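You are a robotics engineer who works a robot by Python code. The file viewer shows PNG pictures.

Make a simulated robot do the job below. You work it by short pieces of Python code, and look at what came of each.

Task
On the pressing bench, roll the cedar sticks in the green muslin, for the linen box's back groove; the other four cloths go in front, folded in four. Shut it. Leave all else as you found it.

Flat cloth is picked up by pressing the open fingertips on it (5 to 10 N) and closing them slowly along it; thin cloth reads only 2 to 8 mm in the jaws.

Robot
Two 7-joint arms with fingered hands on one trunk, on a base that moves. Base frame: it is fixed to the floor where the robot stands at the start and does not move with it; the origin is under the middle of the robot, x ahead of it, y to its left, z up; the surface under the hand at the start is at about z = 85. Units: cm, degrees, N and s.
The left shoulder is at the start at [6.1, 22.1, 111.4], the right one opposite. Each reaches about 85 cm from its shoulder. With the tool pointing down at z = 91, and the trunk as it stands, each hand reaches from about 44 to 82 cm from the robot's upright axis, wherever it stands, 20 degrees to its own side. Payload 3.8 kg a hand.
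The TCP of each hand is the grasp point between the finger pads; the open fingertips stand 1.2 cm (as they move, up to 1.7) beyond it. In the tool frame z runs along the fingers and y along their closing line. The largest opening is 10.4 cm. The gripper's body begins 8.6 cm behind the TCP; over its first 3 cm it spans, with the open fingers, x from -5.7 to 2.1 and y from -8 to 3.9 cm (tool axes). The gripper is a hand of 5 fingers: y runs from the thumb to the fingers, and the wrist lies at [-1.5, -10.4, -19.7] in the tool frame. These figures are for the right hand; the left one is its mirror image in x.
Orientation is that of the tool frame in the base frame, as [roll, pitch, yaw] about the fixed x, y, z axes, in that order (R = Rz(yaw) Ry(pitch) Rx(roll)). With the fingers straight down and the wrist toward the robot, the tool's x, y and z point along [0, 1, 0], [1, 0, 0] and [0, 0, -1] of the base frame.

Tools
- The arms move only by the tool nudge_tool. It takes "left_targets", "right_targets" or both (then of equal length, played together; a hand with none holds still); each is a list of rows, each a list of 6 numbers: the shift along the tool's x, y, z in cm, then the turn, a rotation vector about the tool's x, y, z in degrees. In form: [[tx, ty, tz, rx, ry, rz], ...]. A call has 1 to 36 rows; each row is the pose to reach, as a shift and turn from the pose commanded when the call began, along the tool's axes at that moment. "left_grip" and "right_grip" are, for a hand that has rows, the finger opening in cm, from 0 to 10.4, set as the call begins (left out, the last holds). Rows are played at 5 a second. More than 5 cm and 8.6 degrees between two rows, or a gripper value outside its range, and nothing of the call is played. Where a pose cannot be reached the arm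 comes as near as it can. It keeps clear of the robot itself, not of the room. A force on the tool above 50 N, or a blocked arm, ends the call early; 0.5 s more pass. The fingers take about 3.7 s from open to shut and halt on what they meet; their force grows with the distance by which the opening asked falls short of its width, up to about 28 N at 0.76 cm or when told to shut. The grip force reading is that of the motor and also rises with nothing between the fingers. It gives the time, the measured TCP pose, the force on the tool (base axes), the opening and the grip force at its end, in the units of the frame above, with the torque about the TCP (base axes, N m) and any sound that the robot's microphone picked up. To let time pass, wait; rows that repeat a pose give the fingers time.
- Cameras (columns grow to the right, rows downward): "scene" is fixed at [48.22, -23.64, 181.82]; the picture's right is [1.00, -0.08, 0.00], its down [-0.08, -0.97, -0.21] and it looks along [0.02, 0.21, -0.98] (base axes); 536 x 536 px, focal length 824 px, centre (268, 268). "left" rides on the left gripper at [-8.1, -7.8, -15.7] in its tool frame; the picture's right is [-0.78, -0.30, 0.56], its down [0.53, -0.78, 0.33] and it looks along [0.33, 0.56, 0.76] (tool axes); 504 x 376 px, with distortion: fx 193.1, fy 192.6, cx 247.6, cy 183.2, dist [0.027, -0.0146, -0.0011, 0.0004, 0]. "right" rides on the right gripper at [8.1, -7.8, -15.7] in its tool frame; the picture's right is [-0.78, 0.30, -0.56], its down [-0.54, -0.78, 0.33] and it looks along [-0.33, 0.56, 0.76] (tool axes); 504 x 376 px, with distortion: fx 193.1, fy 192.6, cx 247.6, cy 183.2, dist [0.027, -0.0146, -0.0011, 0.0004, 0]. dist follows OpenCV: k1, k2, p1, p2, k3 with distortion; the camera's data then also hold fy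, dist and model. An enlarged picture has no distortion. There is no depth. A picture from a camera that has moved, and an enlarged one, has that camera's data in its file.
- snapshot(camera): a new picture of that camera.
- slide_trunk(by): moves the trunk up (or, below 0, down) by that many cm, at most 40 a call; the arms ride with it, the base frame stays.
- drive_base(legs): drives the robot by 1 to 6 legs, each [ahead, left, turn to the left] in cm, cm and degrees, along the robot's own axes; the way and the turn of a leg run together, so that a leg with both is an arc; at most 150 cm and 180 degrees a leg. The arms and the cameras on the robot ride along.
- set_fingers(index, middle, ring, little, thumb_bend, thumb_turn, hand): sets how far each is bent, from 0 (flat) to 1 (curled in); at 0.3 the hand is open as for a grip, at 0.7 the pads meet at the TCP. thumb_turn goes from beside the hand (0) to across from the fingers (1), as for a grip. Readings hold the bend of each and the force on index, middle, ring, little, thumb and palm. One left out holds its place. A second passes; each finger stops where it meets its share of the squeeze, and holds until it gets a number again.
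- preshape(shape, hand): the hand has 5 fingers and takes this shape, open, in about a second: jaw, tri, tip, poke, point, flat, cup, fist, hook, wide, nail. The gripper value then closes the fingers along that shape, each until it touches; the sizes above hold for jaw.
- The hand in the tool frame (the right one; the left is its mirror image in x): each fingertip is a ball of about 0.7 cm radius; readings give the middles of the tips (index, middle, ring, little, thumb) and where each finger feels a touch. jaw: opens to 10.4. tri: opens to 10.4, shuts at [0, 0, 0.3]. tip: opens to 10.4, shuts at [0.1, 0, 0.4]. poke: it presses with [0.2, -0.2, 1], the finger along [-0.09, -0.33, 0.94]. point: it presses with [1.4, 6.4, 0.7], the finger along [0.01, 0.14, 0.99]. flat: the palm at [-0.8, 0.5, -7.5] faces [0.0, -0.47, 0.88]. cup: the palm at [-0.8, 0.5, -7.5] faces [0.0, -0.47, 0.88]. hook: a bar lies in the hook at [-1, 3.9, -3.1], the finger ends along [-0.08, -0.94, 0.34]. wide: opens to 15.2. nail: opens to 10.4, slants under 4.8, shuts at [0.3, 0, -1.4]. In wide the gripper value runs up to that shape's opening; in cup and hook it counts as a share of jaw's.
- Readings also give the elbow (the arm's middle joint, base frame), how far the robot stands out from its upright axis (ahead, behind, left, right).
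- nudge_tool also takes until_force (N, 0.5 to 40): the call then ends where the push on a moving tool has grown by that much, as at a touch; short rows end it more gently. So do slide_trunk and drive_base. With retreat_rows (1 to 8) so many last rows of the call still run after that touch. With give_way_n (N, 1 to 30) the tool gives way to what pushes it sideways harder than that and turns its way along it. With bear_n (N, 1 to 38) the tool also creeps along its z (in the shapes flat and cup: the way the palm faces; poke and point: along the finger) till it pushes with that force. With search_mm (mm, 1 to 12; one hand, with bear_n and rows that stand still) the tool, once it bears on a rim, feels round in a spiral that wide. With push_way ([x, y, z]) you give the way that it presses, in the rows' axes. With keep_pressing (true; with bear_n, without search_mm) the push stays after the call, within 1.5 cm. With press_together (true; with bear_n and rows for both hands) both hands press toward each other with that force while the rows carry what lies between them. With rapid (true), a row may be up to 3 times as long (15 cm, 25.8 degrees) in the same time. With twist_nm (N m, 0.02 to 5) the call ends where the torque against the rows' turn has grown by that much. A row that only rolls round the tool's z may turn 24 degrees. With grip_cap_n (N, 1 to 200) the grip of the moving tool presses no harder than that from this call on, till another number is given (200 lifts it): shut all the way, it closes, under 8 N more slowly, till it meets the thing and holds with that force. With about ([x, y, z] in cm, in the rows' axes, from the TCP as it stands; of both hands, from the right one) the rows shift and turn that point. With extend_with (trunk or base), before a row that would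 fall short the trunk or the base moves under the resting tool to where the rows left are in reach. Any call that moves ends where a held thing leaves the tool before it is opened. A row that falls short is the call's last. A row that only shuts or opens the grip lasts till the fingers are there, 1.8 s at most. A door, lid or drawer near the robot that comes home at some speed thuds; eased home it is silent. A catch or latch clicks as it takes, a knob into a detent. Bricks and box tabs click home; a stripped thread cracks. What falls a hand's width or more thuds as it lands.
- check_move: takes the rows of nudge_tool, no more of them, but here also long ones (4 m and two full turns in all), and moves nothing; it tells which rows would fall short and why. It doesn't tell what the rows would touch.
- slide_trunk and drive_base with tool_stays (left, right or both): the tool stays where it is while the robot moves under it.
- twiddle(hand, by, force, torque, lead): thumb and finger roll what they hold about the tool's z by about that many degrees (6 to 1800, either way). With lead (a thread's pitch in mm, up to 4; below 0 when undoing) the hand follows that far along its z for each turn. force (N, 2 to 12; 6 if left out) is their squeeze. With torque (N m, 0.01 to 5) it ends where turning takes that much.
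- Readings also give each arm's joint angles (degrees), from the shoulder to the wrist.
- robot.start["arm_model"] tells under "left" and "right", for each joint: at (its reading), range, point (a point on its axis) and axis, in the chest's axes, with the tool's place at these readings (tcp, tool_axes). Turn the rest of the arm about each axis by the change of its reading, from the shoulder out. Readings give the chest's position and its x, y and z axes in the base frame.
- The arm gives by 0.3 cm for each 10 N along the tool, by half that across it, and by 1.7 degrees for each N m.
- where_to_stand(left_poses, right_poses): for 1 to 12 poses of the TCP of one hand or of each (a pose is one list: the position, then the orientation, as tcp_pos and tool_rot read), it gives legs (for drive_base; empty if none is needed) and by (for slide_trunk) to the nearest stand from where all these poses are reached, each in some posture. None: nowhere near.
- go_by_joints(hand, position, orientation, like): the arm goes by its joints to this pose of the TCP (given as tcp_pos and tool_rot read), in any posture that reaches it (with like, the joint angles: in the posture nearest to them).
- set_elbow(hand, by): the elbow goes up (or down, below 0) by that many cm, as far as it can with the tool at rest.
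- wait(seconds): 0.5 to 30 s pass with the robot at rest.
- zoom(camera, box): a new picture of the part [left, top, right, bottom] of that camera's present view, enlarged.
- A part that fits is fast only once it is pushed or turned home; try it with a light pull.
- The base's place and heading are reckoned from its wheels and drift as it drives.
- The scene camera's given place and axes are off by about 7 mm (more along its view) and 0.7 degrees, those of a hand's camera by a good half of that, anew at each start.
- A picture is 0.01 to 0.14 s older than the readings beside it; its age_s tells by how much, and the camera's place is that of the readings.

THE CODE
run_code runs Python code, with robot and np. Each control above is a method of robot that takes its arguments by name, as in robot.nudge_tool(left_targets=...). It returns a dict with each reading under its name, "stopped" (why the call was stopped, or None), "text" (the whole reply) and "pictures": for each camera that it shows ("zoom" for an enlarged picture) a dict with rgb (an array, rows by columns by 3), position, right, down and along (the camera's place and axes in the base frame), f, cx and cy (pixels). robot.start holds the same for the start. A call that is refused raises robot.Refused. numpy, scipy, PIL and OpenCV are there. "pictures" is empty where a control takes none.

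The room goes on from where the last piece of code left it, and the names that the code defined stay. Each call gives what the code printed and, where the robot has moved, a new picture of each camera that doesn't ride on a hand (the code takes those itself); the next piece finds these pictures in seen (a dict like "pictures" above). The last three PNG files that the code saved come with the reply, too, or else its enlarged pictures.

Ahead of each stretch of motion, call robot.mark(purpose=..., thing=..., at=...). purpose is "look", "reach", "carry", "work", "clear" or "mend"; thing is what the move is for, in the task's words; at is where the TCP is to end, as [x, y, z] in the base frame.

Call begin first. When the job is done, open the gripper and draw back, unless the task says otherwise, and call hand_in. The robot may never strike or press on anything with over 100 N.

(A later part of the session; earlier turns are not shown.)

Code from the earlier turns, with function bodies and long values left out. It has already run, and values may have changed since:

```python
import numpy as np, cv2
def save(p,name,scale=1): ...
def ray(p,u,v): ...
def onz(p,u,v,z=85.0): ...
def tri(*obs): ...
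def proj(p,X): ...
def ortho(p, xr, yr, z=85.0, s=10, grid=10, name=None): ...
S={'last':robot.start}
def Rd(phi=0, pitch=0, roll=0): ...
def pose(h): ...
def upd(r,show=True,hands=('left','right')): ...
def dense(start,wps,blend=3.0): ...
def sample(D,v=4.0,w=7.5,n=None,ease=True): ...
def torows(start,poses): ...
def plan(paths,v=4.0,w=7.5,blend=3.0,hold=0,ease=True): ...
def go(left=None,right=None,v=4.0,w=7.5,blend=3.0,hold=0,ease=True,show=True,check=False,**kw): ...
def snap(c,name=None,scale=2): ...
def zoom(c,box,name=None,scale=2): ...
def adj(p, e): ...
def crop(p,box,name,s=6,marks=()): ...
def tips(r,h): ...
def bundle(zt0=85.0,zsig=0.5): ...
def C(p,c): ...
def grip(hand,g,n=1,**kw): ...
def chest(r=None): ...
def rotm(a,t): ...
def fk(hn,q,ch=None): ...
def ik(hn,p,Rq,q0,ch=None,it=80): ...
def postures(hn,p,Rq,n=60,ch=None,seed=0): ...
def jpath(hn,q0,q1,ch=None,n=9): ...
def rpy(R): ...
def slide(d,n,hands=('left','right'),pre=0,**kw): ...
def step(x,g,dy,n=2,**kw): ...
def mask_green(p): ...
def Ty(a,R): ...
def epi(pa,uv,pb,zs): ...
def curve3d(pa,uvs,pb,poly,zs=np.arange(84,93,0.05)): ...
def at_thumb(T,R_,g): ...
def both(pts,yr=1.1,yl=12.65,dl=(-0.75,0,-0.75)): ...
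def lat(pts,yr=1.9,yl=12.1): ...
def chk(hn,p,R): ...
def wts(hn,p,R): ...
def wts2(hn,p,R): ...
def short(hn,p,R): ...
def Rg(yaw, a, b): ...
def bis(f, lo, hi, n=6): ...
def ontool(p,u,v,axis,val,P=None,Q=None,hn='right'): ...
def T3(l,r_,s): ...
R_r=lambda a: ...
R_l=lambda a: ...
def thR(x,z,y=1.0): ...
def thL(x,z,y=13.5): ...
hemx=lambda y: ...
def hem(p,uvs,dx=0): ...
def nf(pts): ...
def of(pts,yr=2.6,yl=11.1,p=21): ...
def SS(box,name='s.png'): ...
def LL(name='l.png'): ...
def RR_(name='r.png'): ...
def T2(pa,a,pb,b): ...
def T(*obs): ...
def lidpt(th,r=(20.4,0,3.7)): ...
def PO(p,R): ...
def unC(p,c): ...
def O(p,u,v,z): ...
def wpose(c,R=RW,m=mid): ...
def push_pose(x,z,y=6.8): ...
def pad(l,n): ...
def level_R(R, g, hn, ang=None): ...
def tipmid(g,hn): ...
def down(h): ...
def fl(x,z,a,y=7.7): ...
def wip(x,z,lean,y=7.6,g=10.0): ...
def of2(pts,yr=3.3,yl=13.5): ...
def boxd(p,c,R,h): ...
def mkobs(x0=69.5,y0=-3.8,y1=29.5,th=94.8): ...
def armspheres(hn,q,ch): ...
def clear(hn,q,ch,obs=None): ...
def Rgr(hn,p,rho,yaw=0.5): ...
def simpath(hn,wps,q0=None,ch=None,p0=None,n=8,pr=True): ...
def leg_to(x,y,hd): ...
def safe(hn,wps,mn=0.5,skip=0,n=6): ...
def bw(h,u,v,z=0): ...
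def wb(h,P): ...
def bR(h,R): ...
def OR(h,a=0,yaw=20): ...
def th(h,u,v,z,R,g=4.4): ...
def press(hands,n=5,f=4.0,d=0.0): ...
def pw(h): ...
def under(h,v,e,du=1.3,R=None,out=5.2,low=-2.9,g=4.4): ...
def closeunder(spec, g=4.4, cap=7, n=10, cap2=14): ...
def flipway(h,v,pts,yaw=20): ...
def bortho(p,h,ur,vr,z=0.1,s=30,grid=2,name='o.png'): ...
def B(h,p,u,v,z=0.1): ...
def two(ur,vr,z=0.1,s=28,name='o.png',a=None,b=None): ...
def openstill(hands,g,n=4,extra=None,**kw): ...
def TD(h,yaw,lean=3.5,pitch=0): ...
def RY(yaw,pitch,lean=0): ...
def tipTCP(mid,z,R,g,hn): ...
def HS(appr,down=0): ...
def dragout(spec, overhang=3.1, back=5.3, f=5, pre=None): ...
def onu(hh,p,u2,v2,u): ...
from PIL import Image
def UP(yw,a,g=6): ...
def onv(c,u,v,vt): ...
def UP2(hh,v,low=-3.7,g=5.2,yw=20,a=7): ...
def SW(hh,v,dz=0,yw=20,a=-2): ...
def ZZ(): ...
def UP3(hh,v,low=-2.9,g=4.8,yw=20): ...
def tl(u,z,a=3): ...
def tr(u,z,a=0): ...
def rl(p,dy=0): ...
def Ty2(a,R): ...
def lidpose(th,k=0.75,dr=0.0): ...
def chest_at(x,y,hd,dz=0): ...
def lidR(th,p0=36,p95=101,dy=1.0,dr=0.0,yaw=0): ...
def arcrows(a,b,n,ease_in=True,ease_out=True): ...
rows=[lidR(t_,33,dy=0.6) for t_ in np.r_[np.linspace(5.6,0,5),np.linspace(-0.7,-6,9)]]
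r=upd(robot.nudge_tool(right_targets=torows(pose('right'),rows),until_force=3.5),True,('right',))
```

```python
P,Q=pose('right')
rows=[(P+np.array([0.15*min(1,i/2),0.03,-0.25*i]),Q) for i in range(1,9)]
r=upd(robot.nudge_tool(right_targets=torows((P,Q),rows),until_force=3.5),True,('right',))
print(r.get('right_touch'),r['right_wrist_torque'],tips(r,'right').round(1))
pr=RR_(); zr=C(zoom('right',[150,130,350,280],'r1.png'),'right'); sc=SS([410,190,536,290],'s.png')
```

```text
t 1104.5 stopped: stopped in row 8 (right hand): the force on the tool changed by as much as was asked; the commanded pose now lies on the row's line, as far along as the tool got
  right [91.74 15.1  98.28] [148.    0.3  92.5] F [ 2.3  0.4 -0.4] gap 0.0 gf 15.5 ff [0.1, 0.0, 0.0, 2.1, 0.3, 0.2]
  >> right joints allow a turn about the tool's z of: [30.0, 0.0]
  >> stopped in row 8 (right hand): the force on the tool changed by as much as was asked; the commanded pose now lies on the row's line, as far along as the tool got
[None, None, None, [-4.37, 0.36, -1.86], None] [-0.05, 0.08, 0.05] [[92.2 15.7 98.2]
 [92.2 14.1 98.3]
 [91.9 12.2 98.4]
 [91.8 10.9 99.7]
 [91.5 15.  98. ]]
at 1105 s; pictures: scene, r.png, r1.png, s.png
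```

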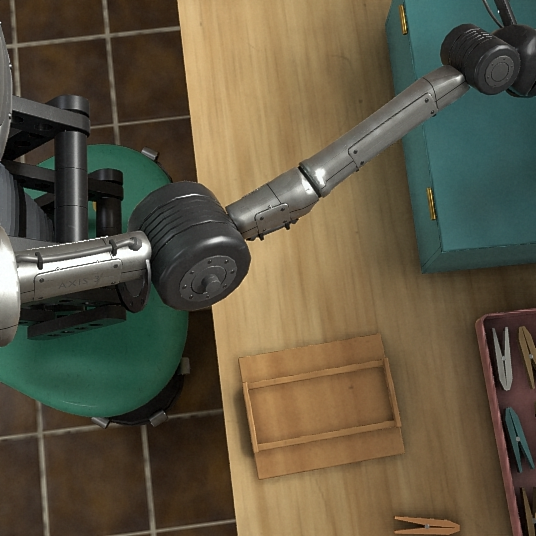

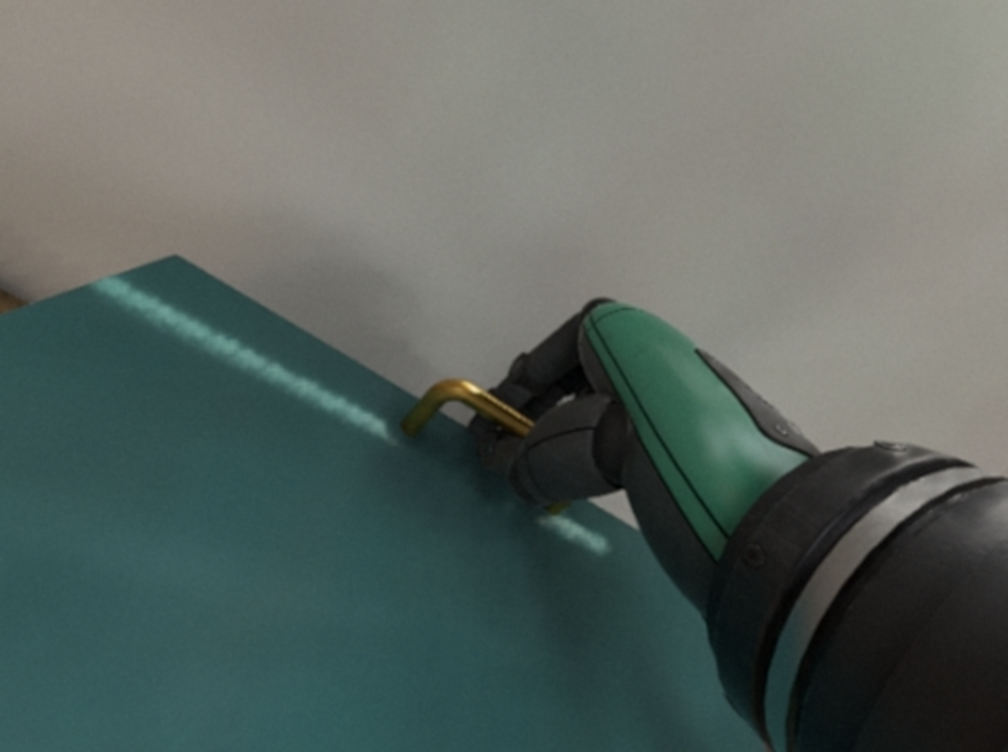

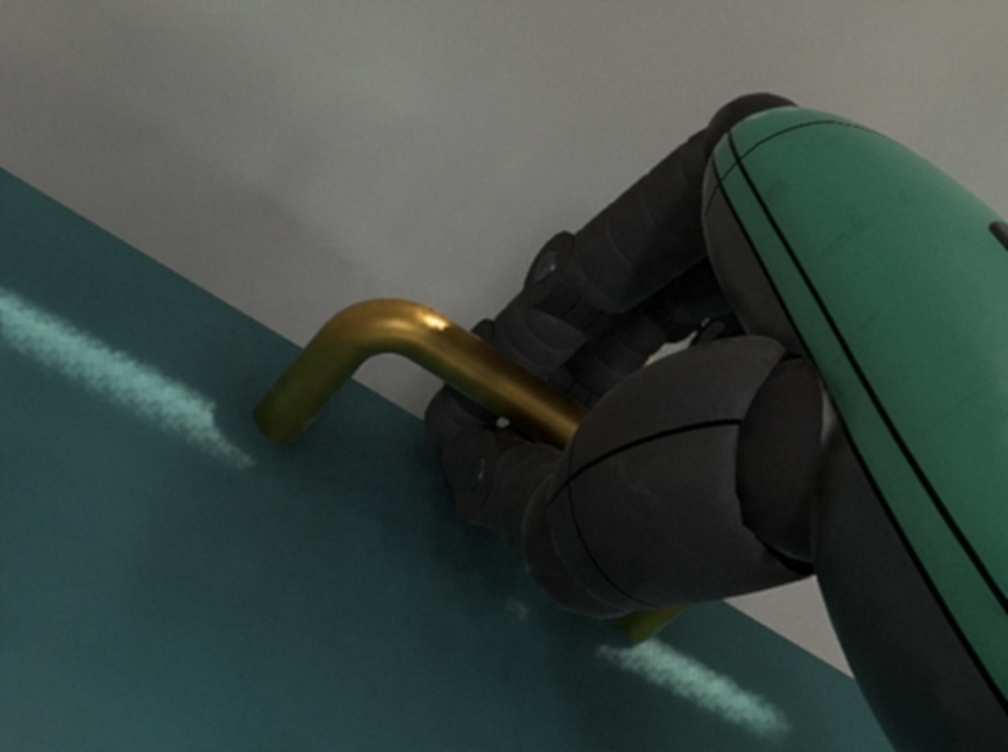

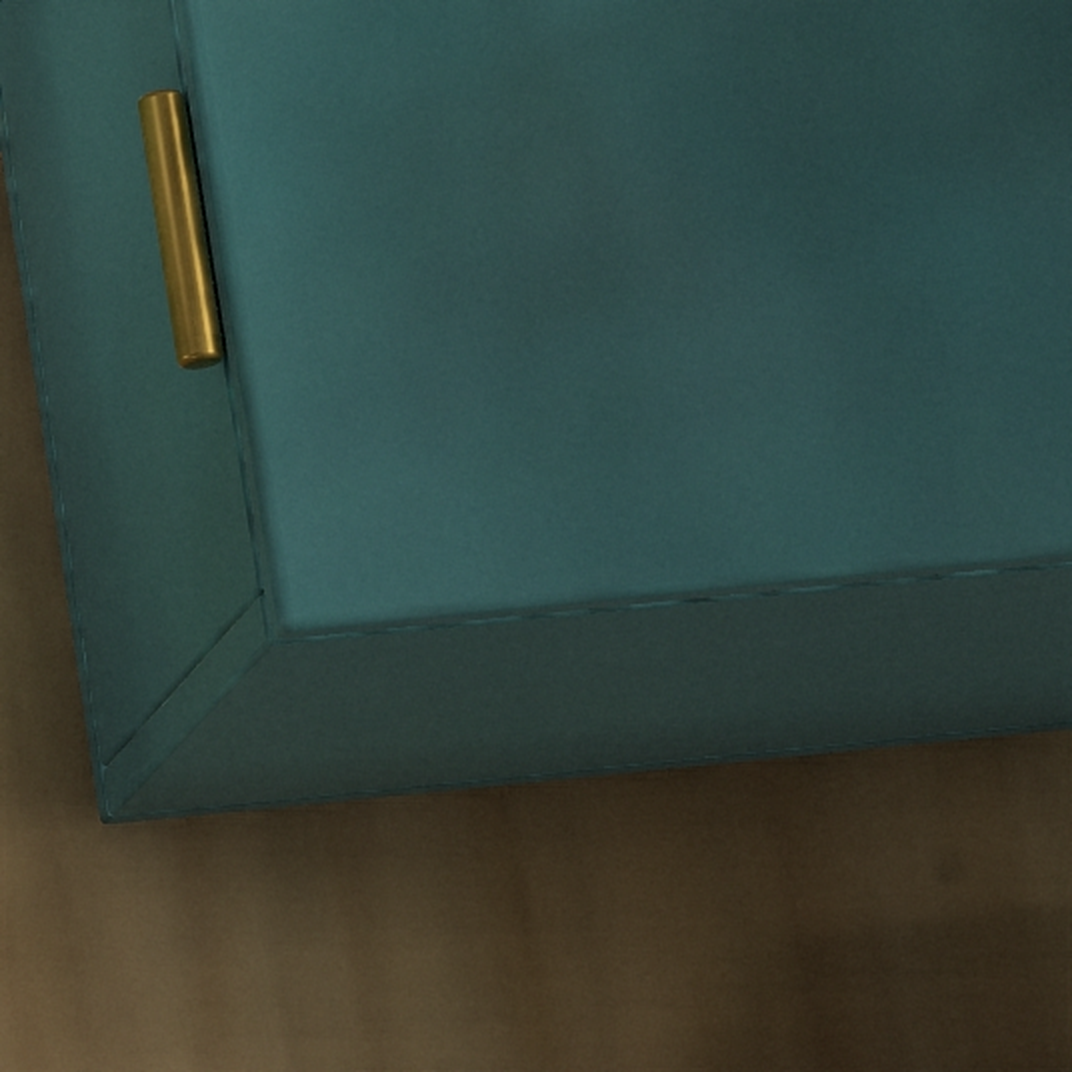

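```python
robot.mark(purpose='clear',thing="linen box: lid's handle",at=[60,-2,112])
rows=[[0,0.06*i,-0.14*i,0,0,0] for i in range(1,8)]
r=upd(robot.nudge_tool(right_targets=rows,right_grip=3.2),True,('right',))
print(r.get('right_touch'),tips(r,'right').round(1))
if r['right_finger_gap']>2.4 and not r['stopped']:
    P,Q=pose('right')
    r=go(right=[(P+Q.apply([0,0.2,-5]),Q)],v=2.0,until_force=4)
    pr=RR_(); sc=SS([410,190,536,290],'s.png')
```

```text
t 1106.2 stopped: None
  right [91.56 15.14 99.55] [147.7   0.2  92.5] F [2.2 0.5 4.5] gap 3.42 gf 0.1 ff [0.0, 0.0, 0.1, 0.1, 4.3, 0.1]
  >> right joints allow a turn about the tool's z of: [30.0, 0.0]
[None, None, None, None, [0.45, -2.93, 1.23]] [[ 93.7  15.9 100.4]
 [ 93.8  14.2 100.4]
 [ 93.6  12.4 100.8]
 [ 93.3  11.  102. ]
 [ 89.6  15.   98. ]]
t 1108.6 stopped: None
  right [ 89.08  14.94 103.65] [147.9   0.2  92.5] F [0.4 0.2 0.1] gap 3.22 gf 0.1 ff [0.1, 0.0, 0.0, 0.1, 0.1, 0.1]
  >> right joints allow a turn about the tool's z of: [50.0, 0.0]
at 1109 s; pictures: scene, r.png, s.png
```

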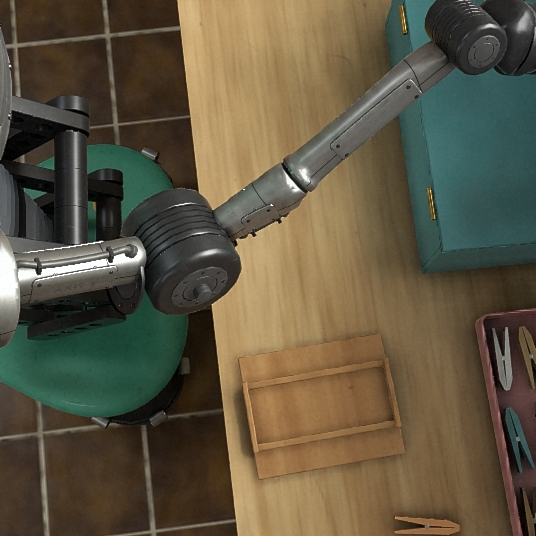

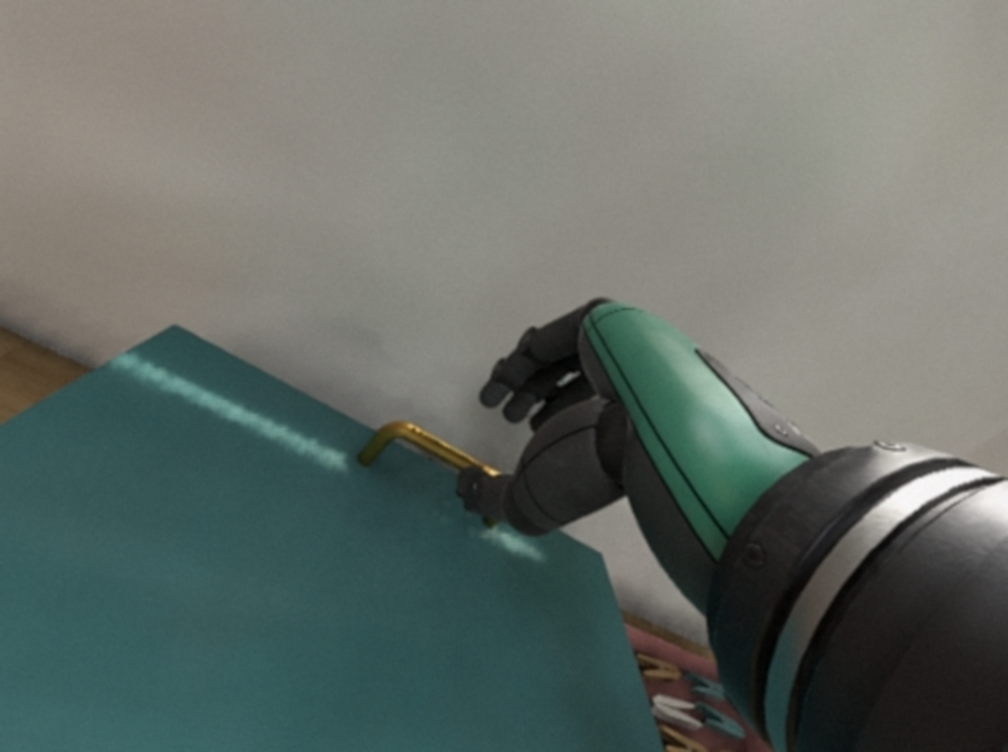

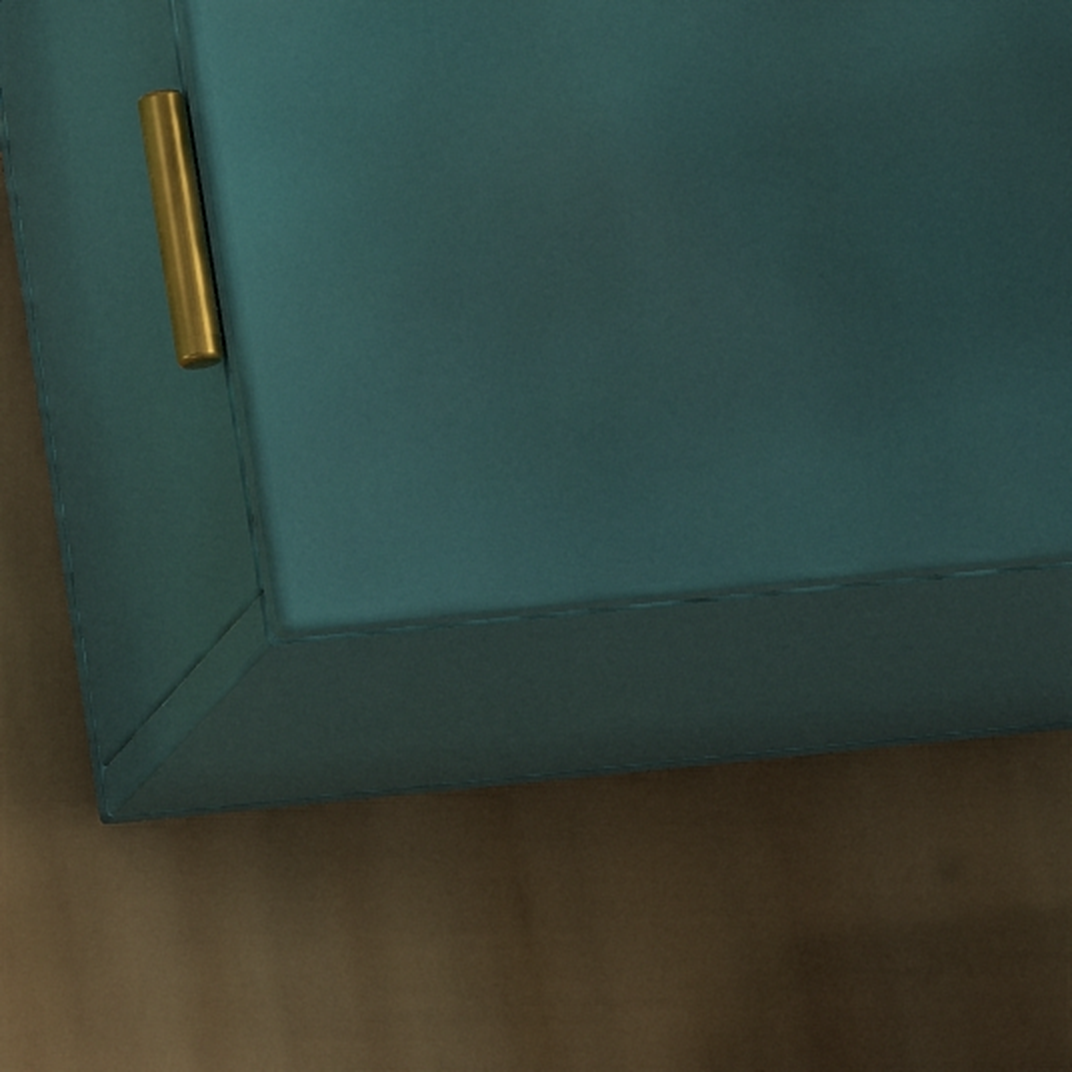

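```python
way=[(np.array([80,12,109]),RY(6,36)),(np.array([58,0,110]),RY(18,38))]
r=go(right=way,check=True)
if 'short' not in r['text']:
    r=go(right=way,v=4,w=6,blend=5,right_grip=8)
pr=RR_(); pl=LL('l.png')
s1=robot.snapshot(camera='scene')['pictures']['scene']['rgb']; s0=robot.start['pictures']['scene']['rgb']
Image.fromarray(np.hstack([np.array(s0),np.array(s1)]).astype(np.uint8)).save('cmp.png')
```

```text
11 rows: right hand would fall short: row 5, 6, 7, 8, 9, 10, 11 (row 5: joint 5, 7 at its end (1 is at the shoulder); short by 1.3 cm and 2.0 degrees; the last pose is in reach with the trunk moved by 10.0 cm; with extend_with the robot looks for a place from which the rows are in reach)
right fingertips at the last pose, as now bent (base frame): [[59.8, 1.3, 111.1], [60.3, -0.4, 111.1], [60.6, -2.1, 111.4], [60.5, -3.5, 112.5], [56.4, -0.5, 108.2]]
at 1109 s; pictures: scene, r.png, l.png, cmp.png
```

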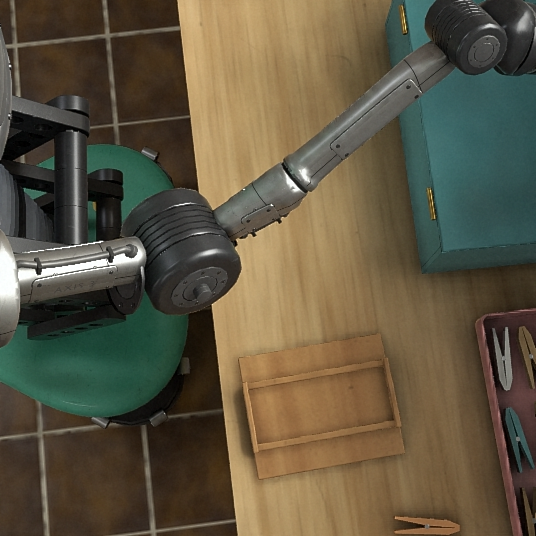

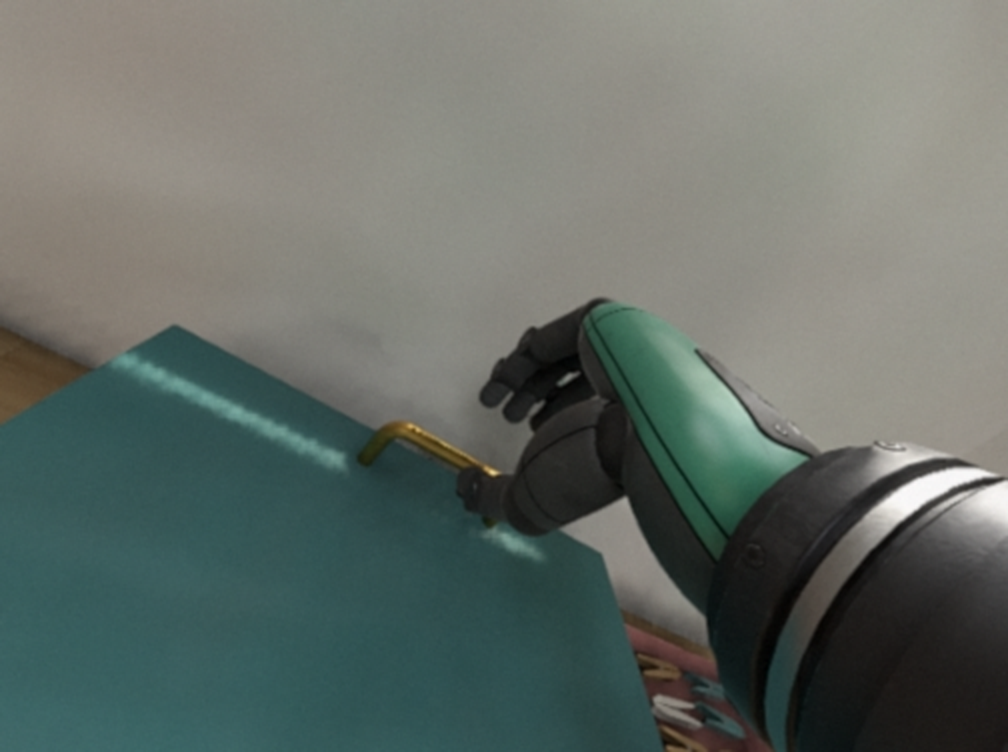

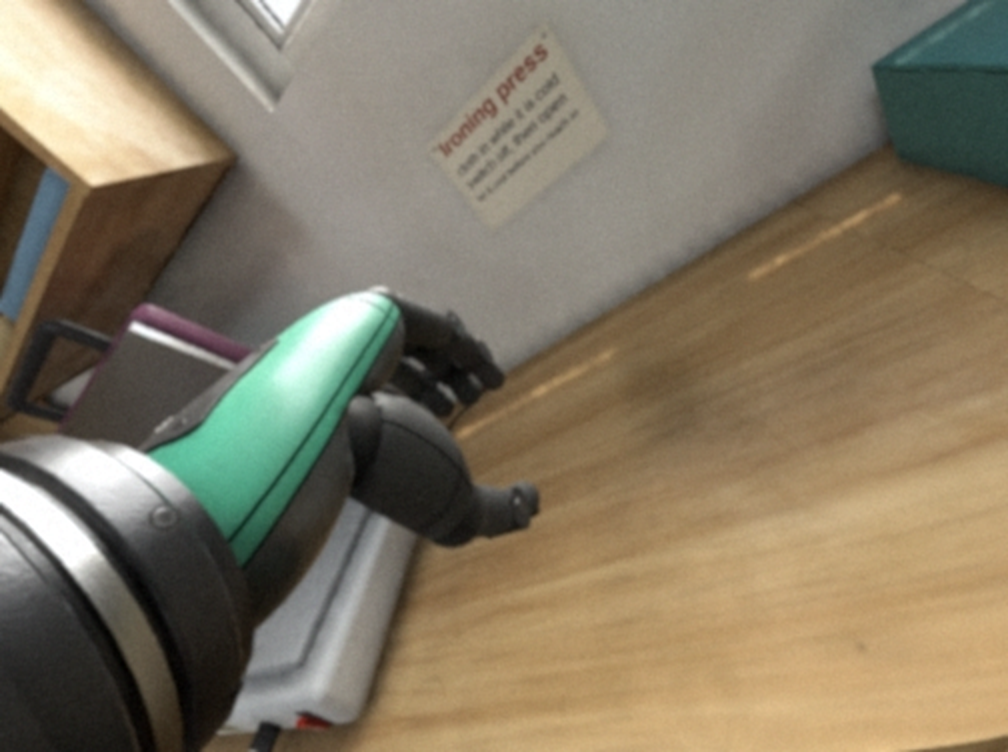

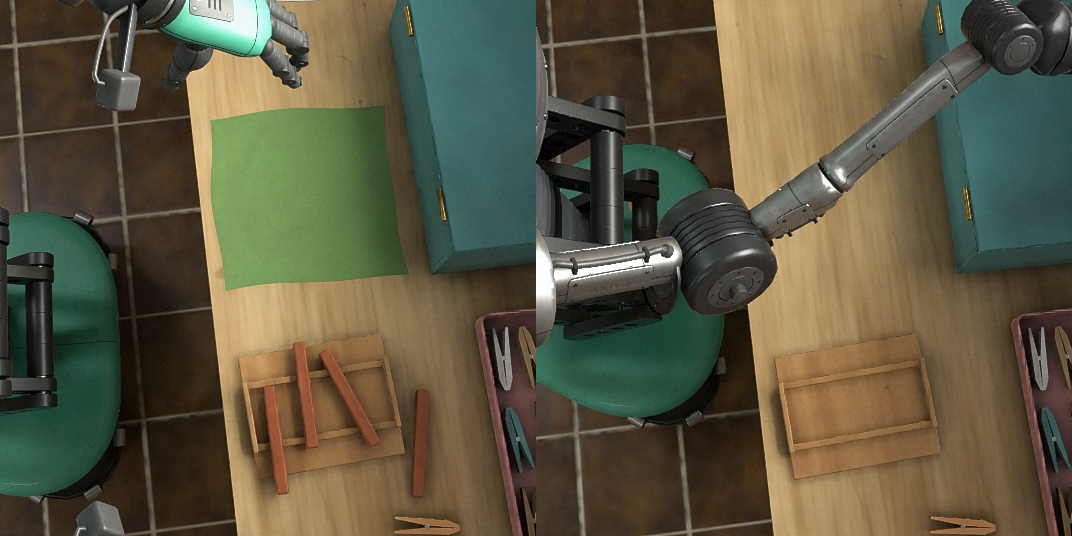

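```python
print(S['last']['right_joint angles'])
c=[[(np.array([80,12,109]),RY(0,40)),(np.array([58,0,108]),RY(-5,50))],
   [(np.array([81,13,110]),RY(2,50)),(np.array([60,6,112]),RY(0,80))],
   [(np.array([81,12,109]),RY(-4,36)),(np.array([60,-3,106]),RY(-15,40))]]
for way in c:
    r=go(right=way,check=True)
    if 'short' not in r['text']: break
else: way=None
if way:
    simpath('right',way)
    robot.mark(purpose='clear',thing='linen box',at=list(map(float,way[-1][0])))
    r=go(right=way,v=4,w=6,blend=5,right_grip=8)
    print(S['last'].get('right_elbow'))
pr=RR_(); pl=LL('l.png')
s1=robot.snapshot(camera='scene')['pictures']['scene']['rgb']
Image.fromarray(np.hstack([np.array(s0),np.array(s1)]).astype(np.uint8)).save('cmp.png')
```

```text
[60.1, -8.9, -28.6, 62.4, 164.1, 53.5, -145.3]
11 rows: right hand would fall short: row 10, 11 (row 10: joint 4 at its end (1 is at the shoulder); short by 2.8 cm and 1.0 degrees; the last pose is in reach with the trunk moved by 10.0 cm; with extend_with the robot looks for a place from which the rows are in reach)
right fingertips at the last pose, as now bent (base frame): [[59.8, 0.5, 109.5], [59.7, -1.2, 109.5], [59.2, -2.9, 109.7], [58.4, -4.2, 110.7], [56.7, 0.2, 105.9]]
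10 rows: every row is in reach
right fingertips at the last pose, as now bent (base frame): [[60.8, 6.6, 114.2], [60.8, 4.9, 114.2], [60.4, 3.2, 114.2], [59.3, 1.8, 114.7], [59.9, 6.0, 109.6]]
[ 81  13 110] [  43.   -1.  -33.   97.  151.   55. -141.] 0.0 [38. -7. 97.] (-3.3, 'flange', 'lid')
[ 60   6 112] [   2.   19.  -38.  138.   98.   42. -108.] 0.0 [ 19. -17.  90.] (14.4, 'fore', 'bench')
t 1111.6 stopped: None
  right [ 60.06   6.   111.99] [100.3  -0.1  89.9] F [0.  0.1 0. ] gap 8.12 gf 0.0 ff [0.1, 0.0, 0.0, 0.1, 0.0, 0.0]
  >> right joints allow a turn about the tool's z of: [70.0, -30.0]
[23.1, -21.5, 92.49]
at 1112 s; pictures: scene, r.png, l.png, cmp.png
```

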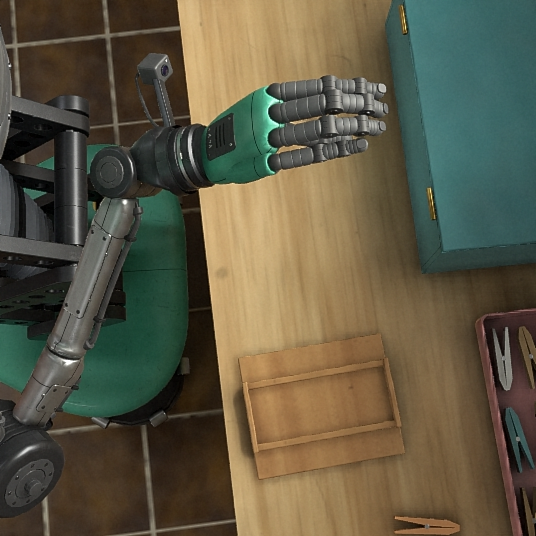

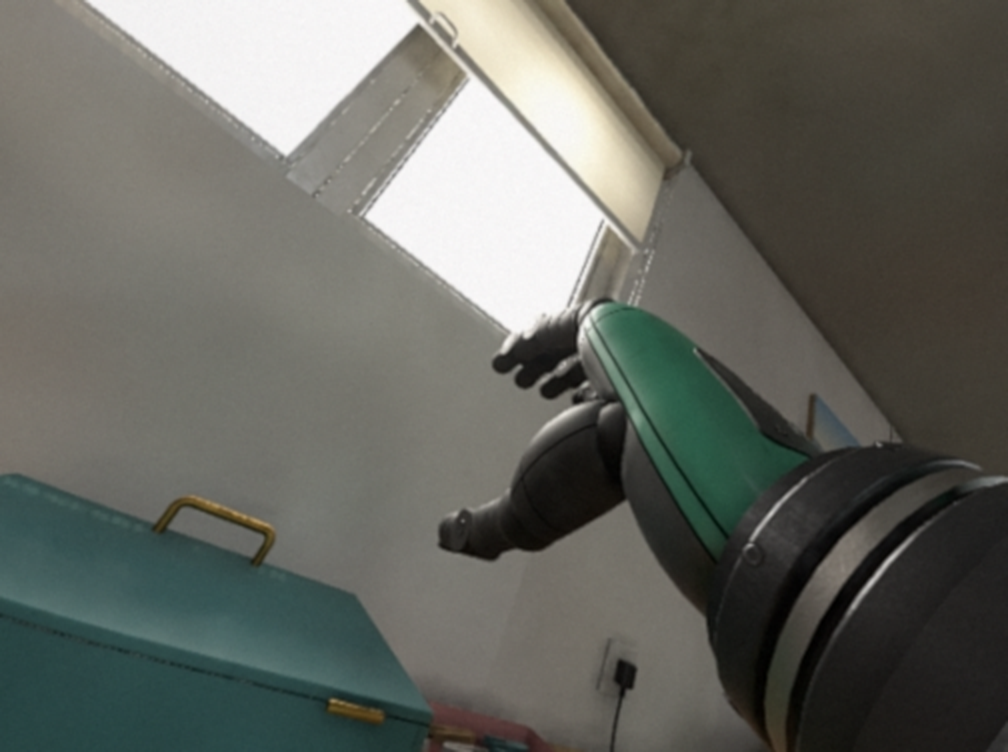

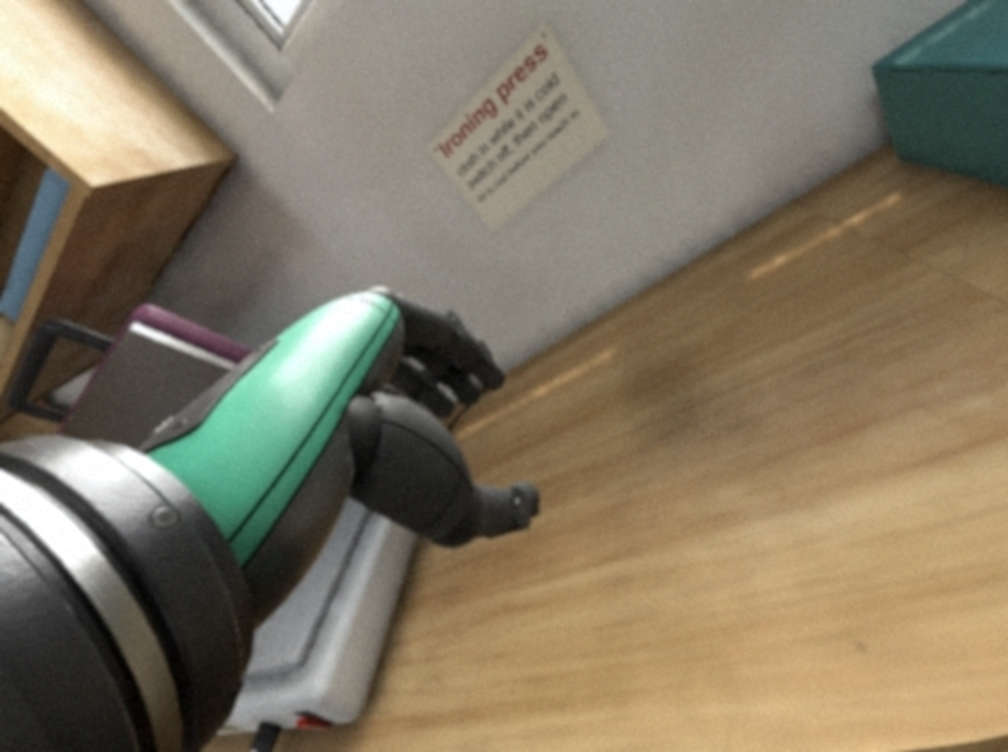

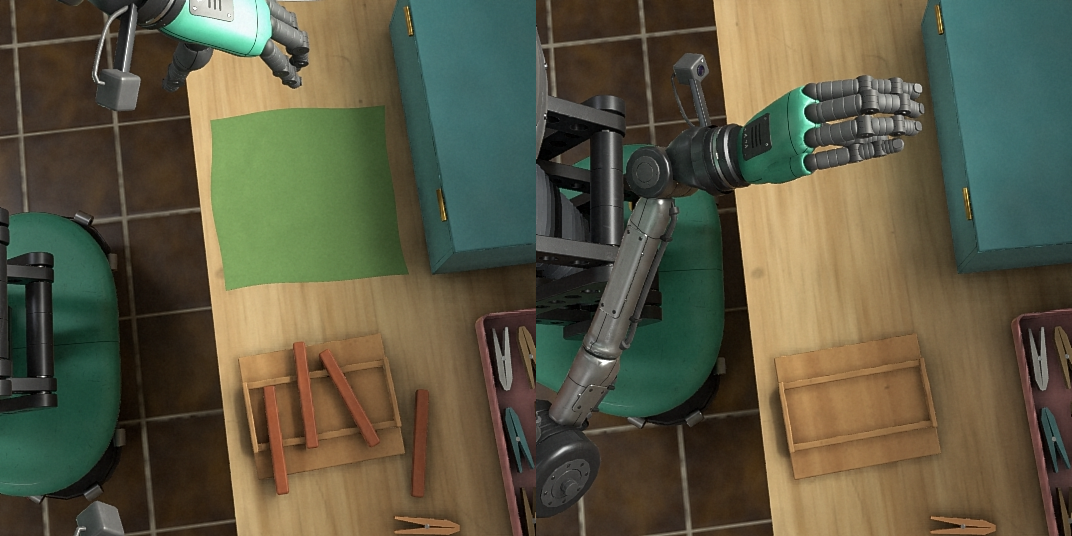

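Request:
hand_in()

```text
Handed in.
```

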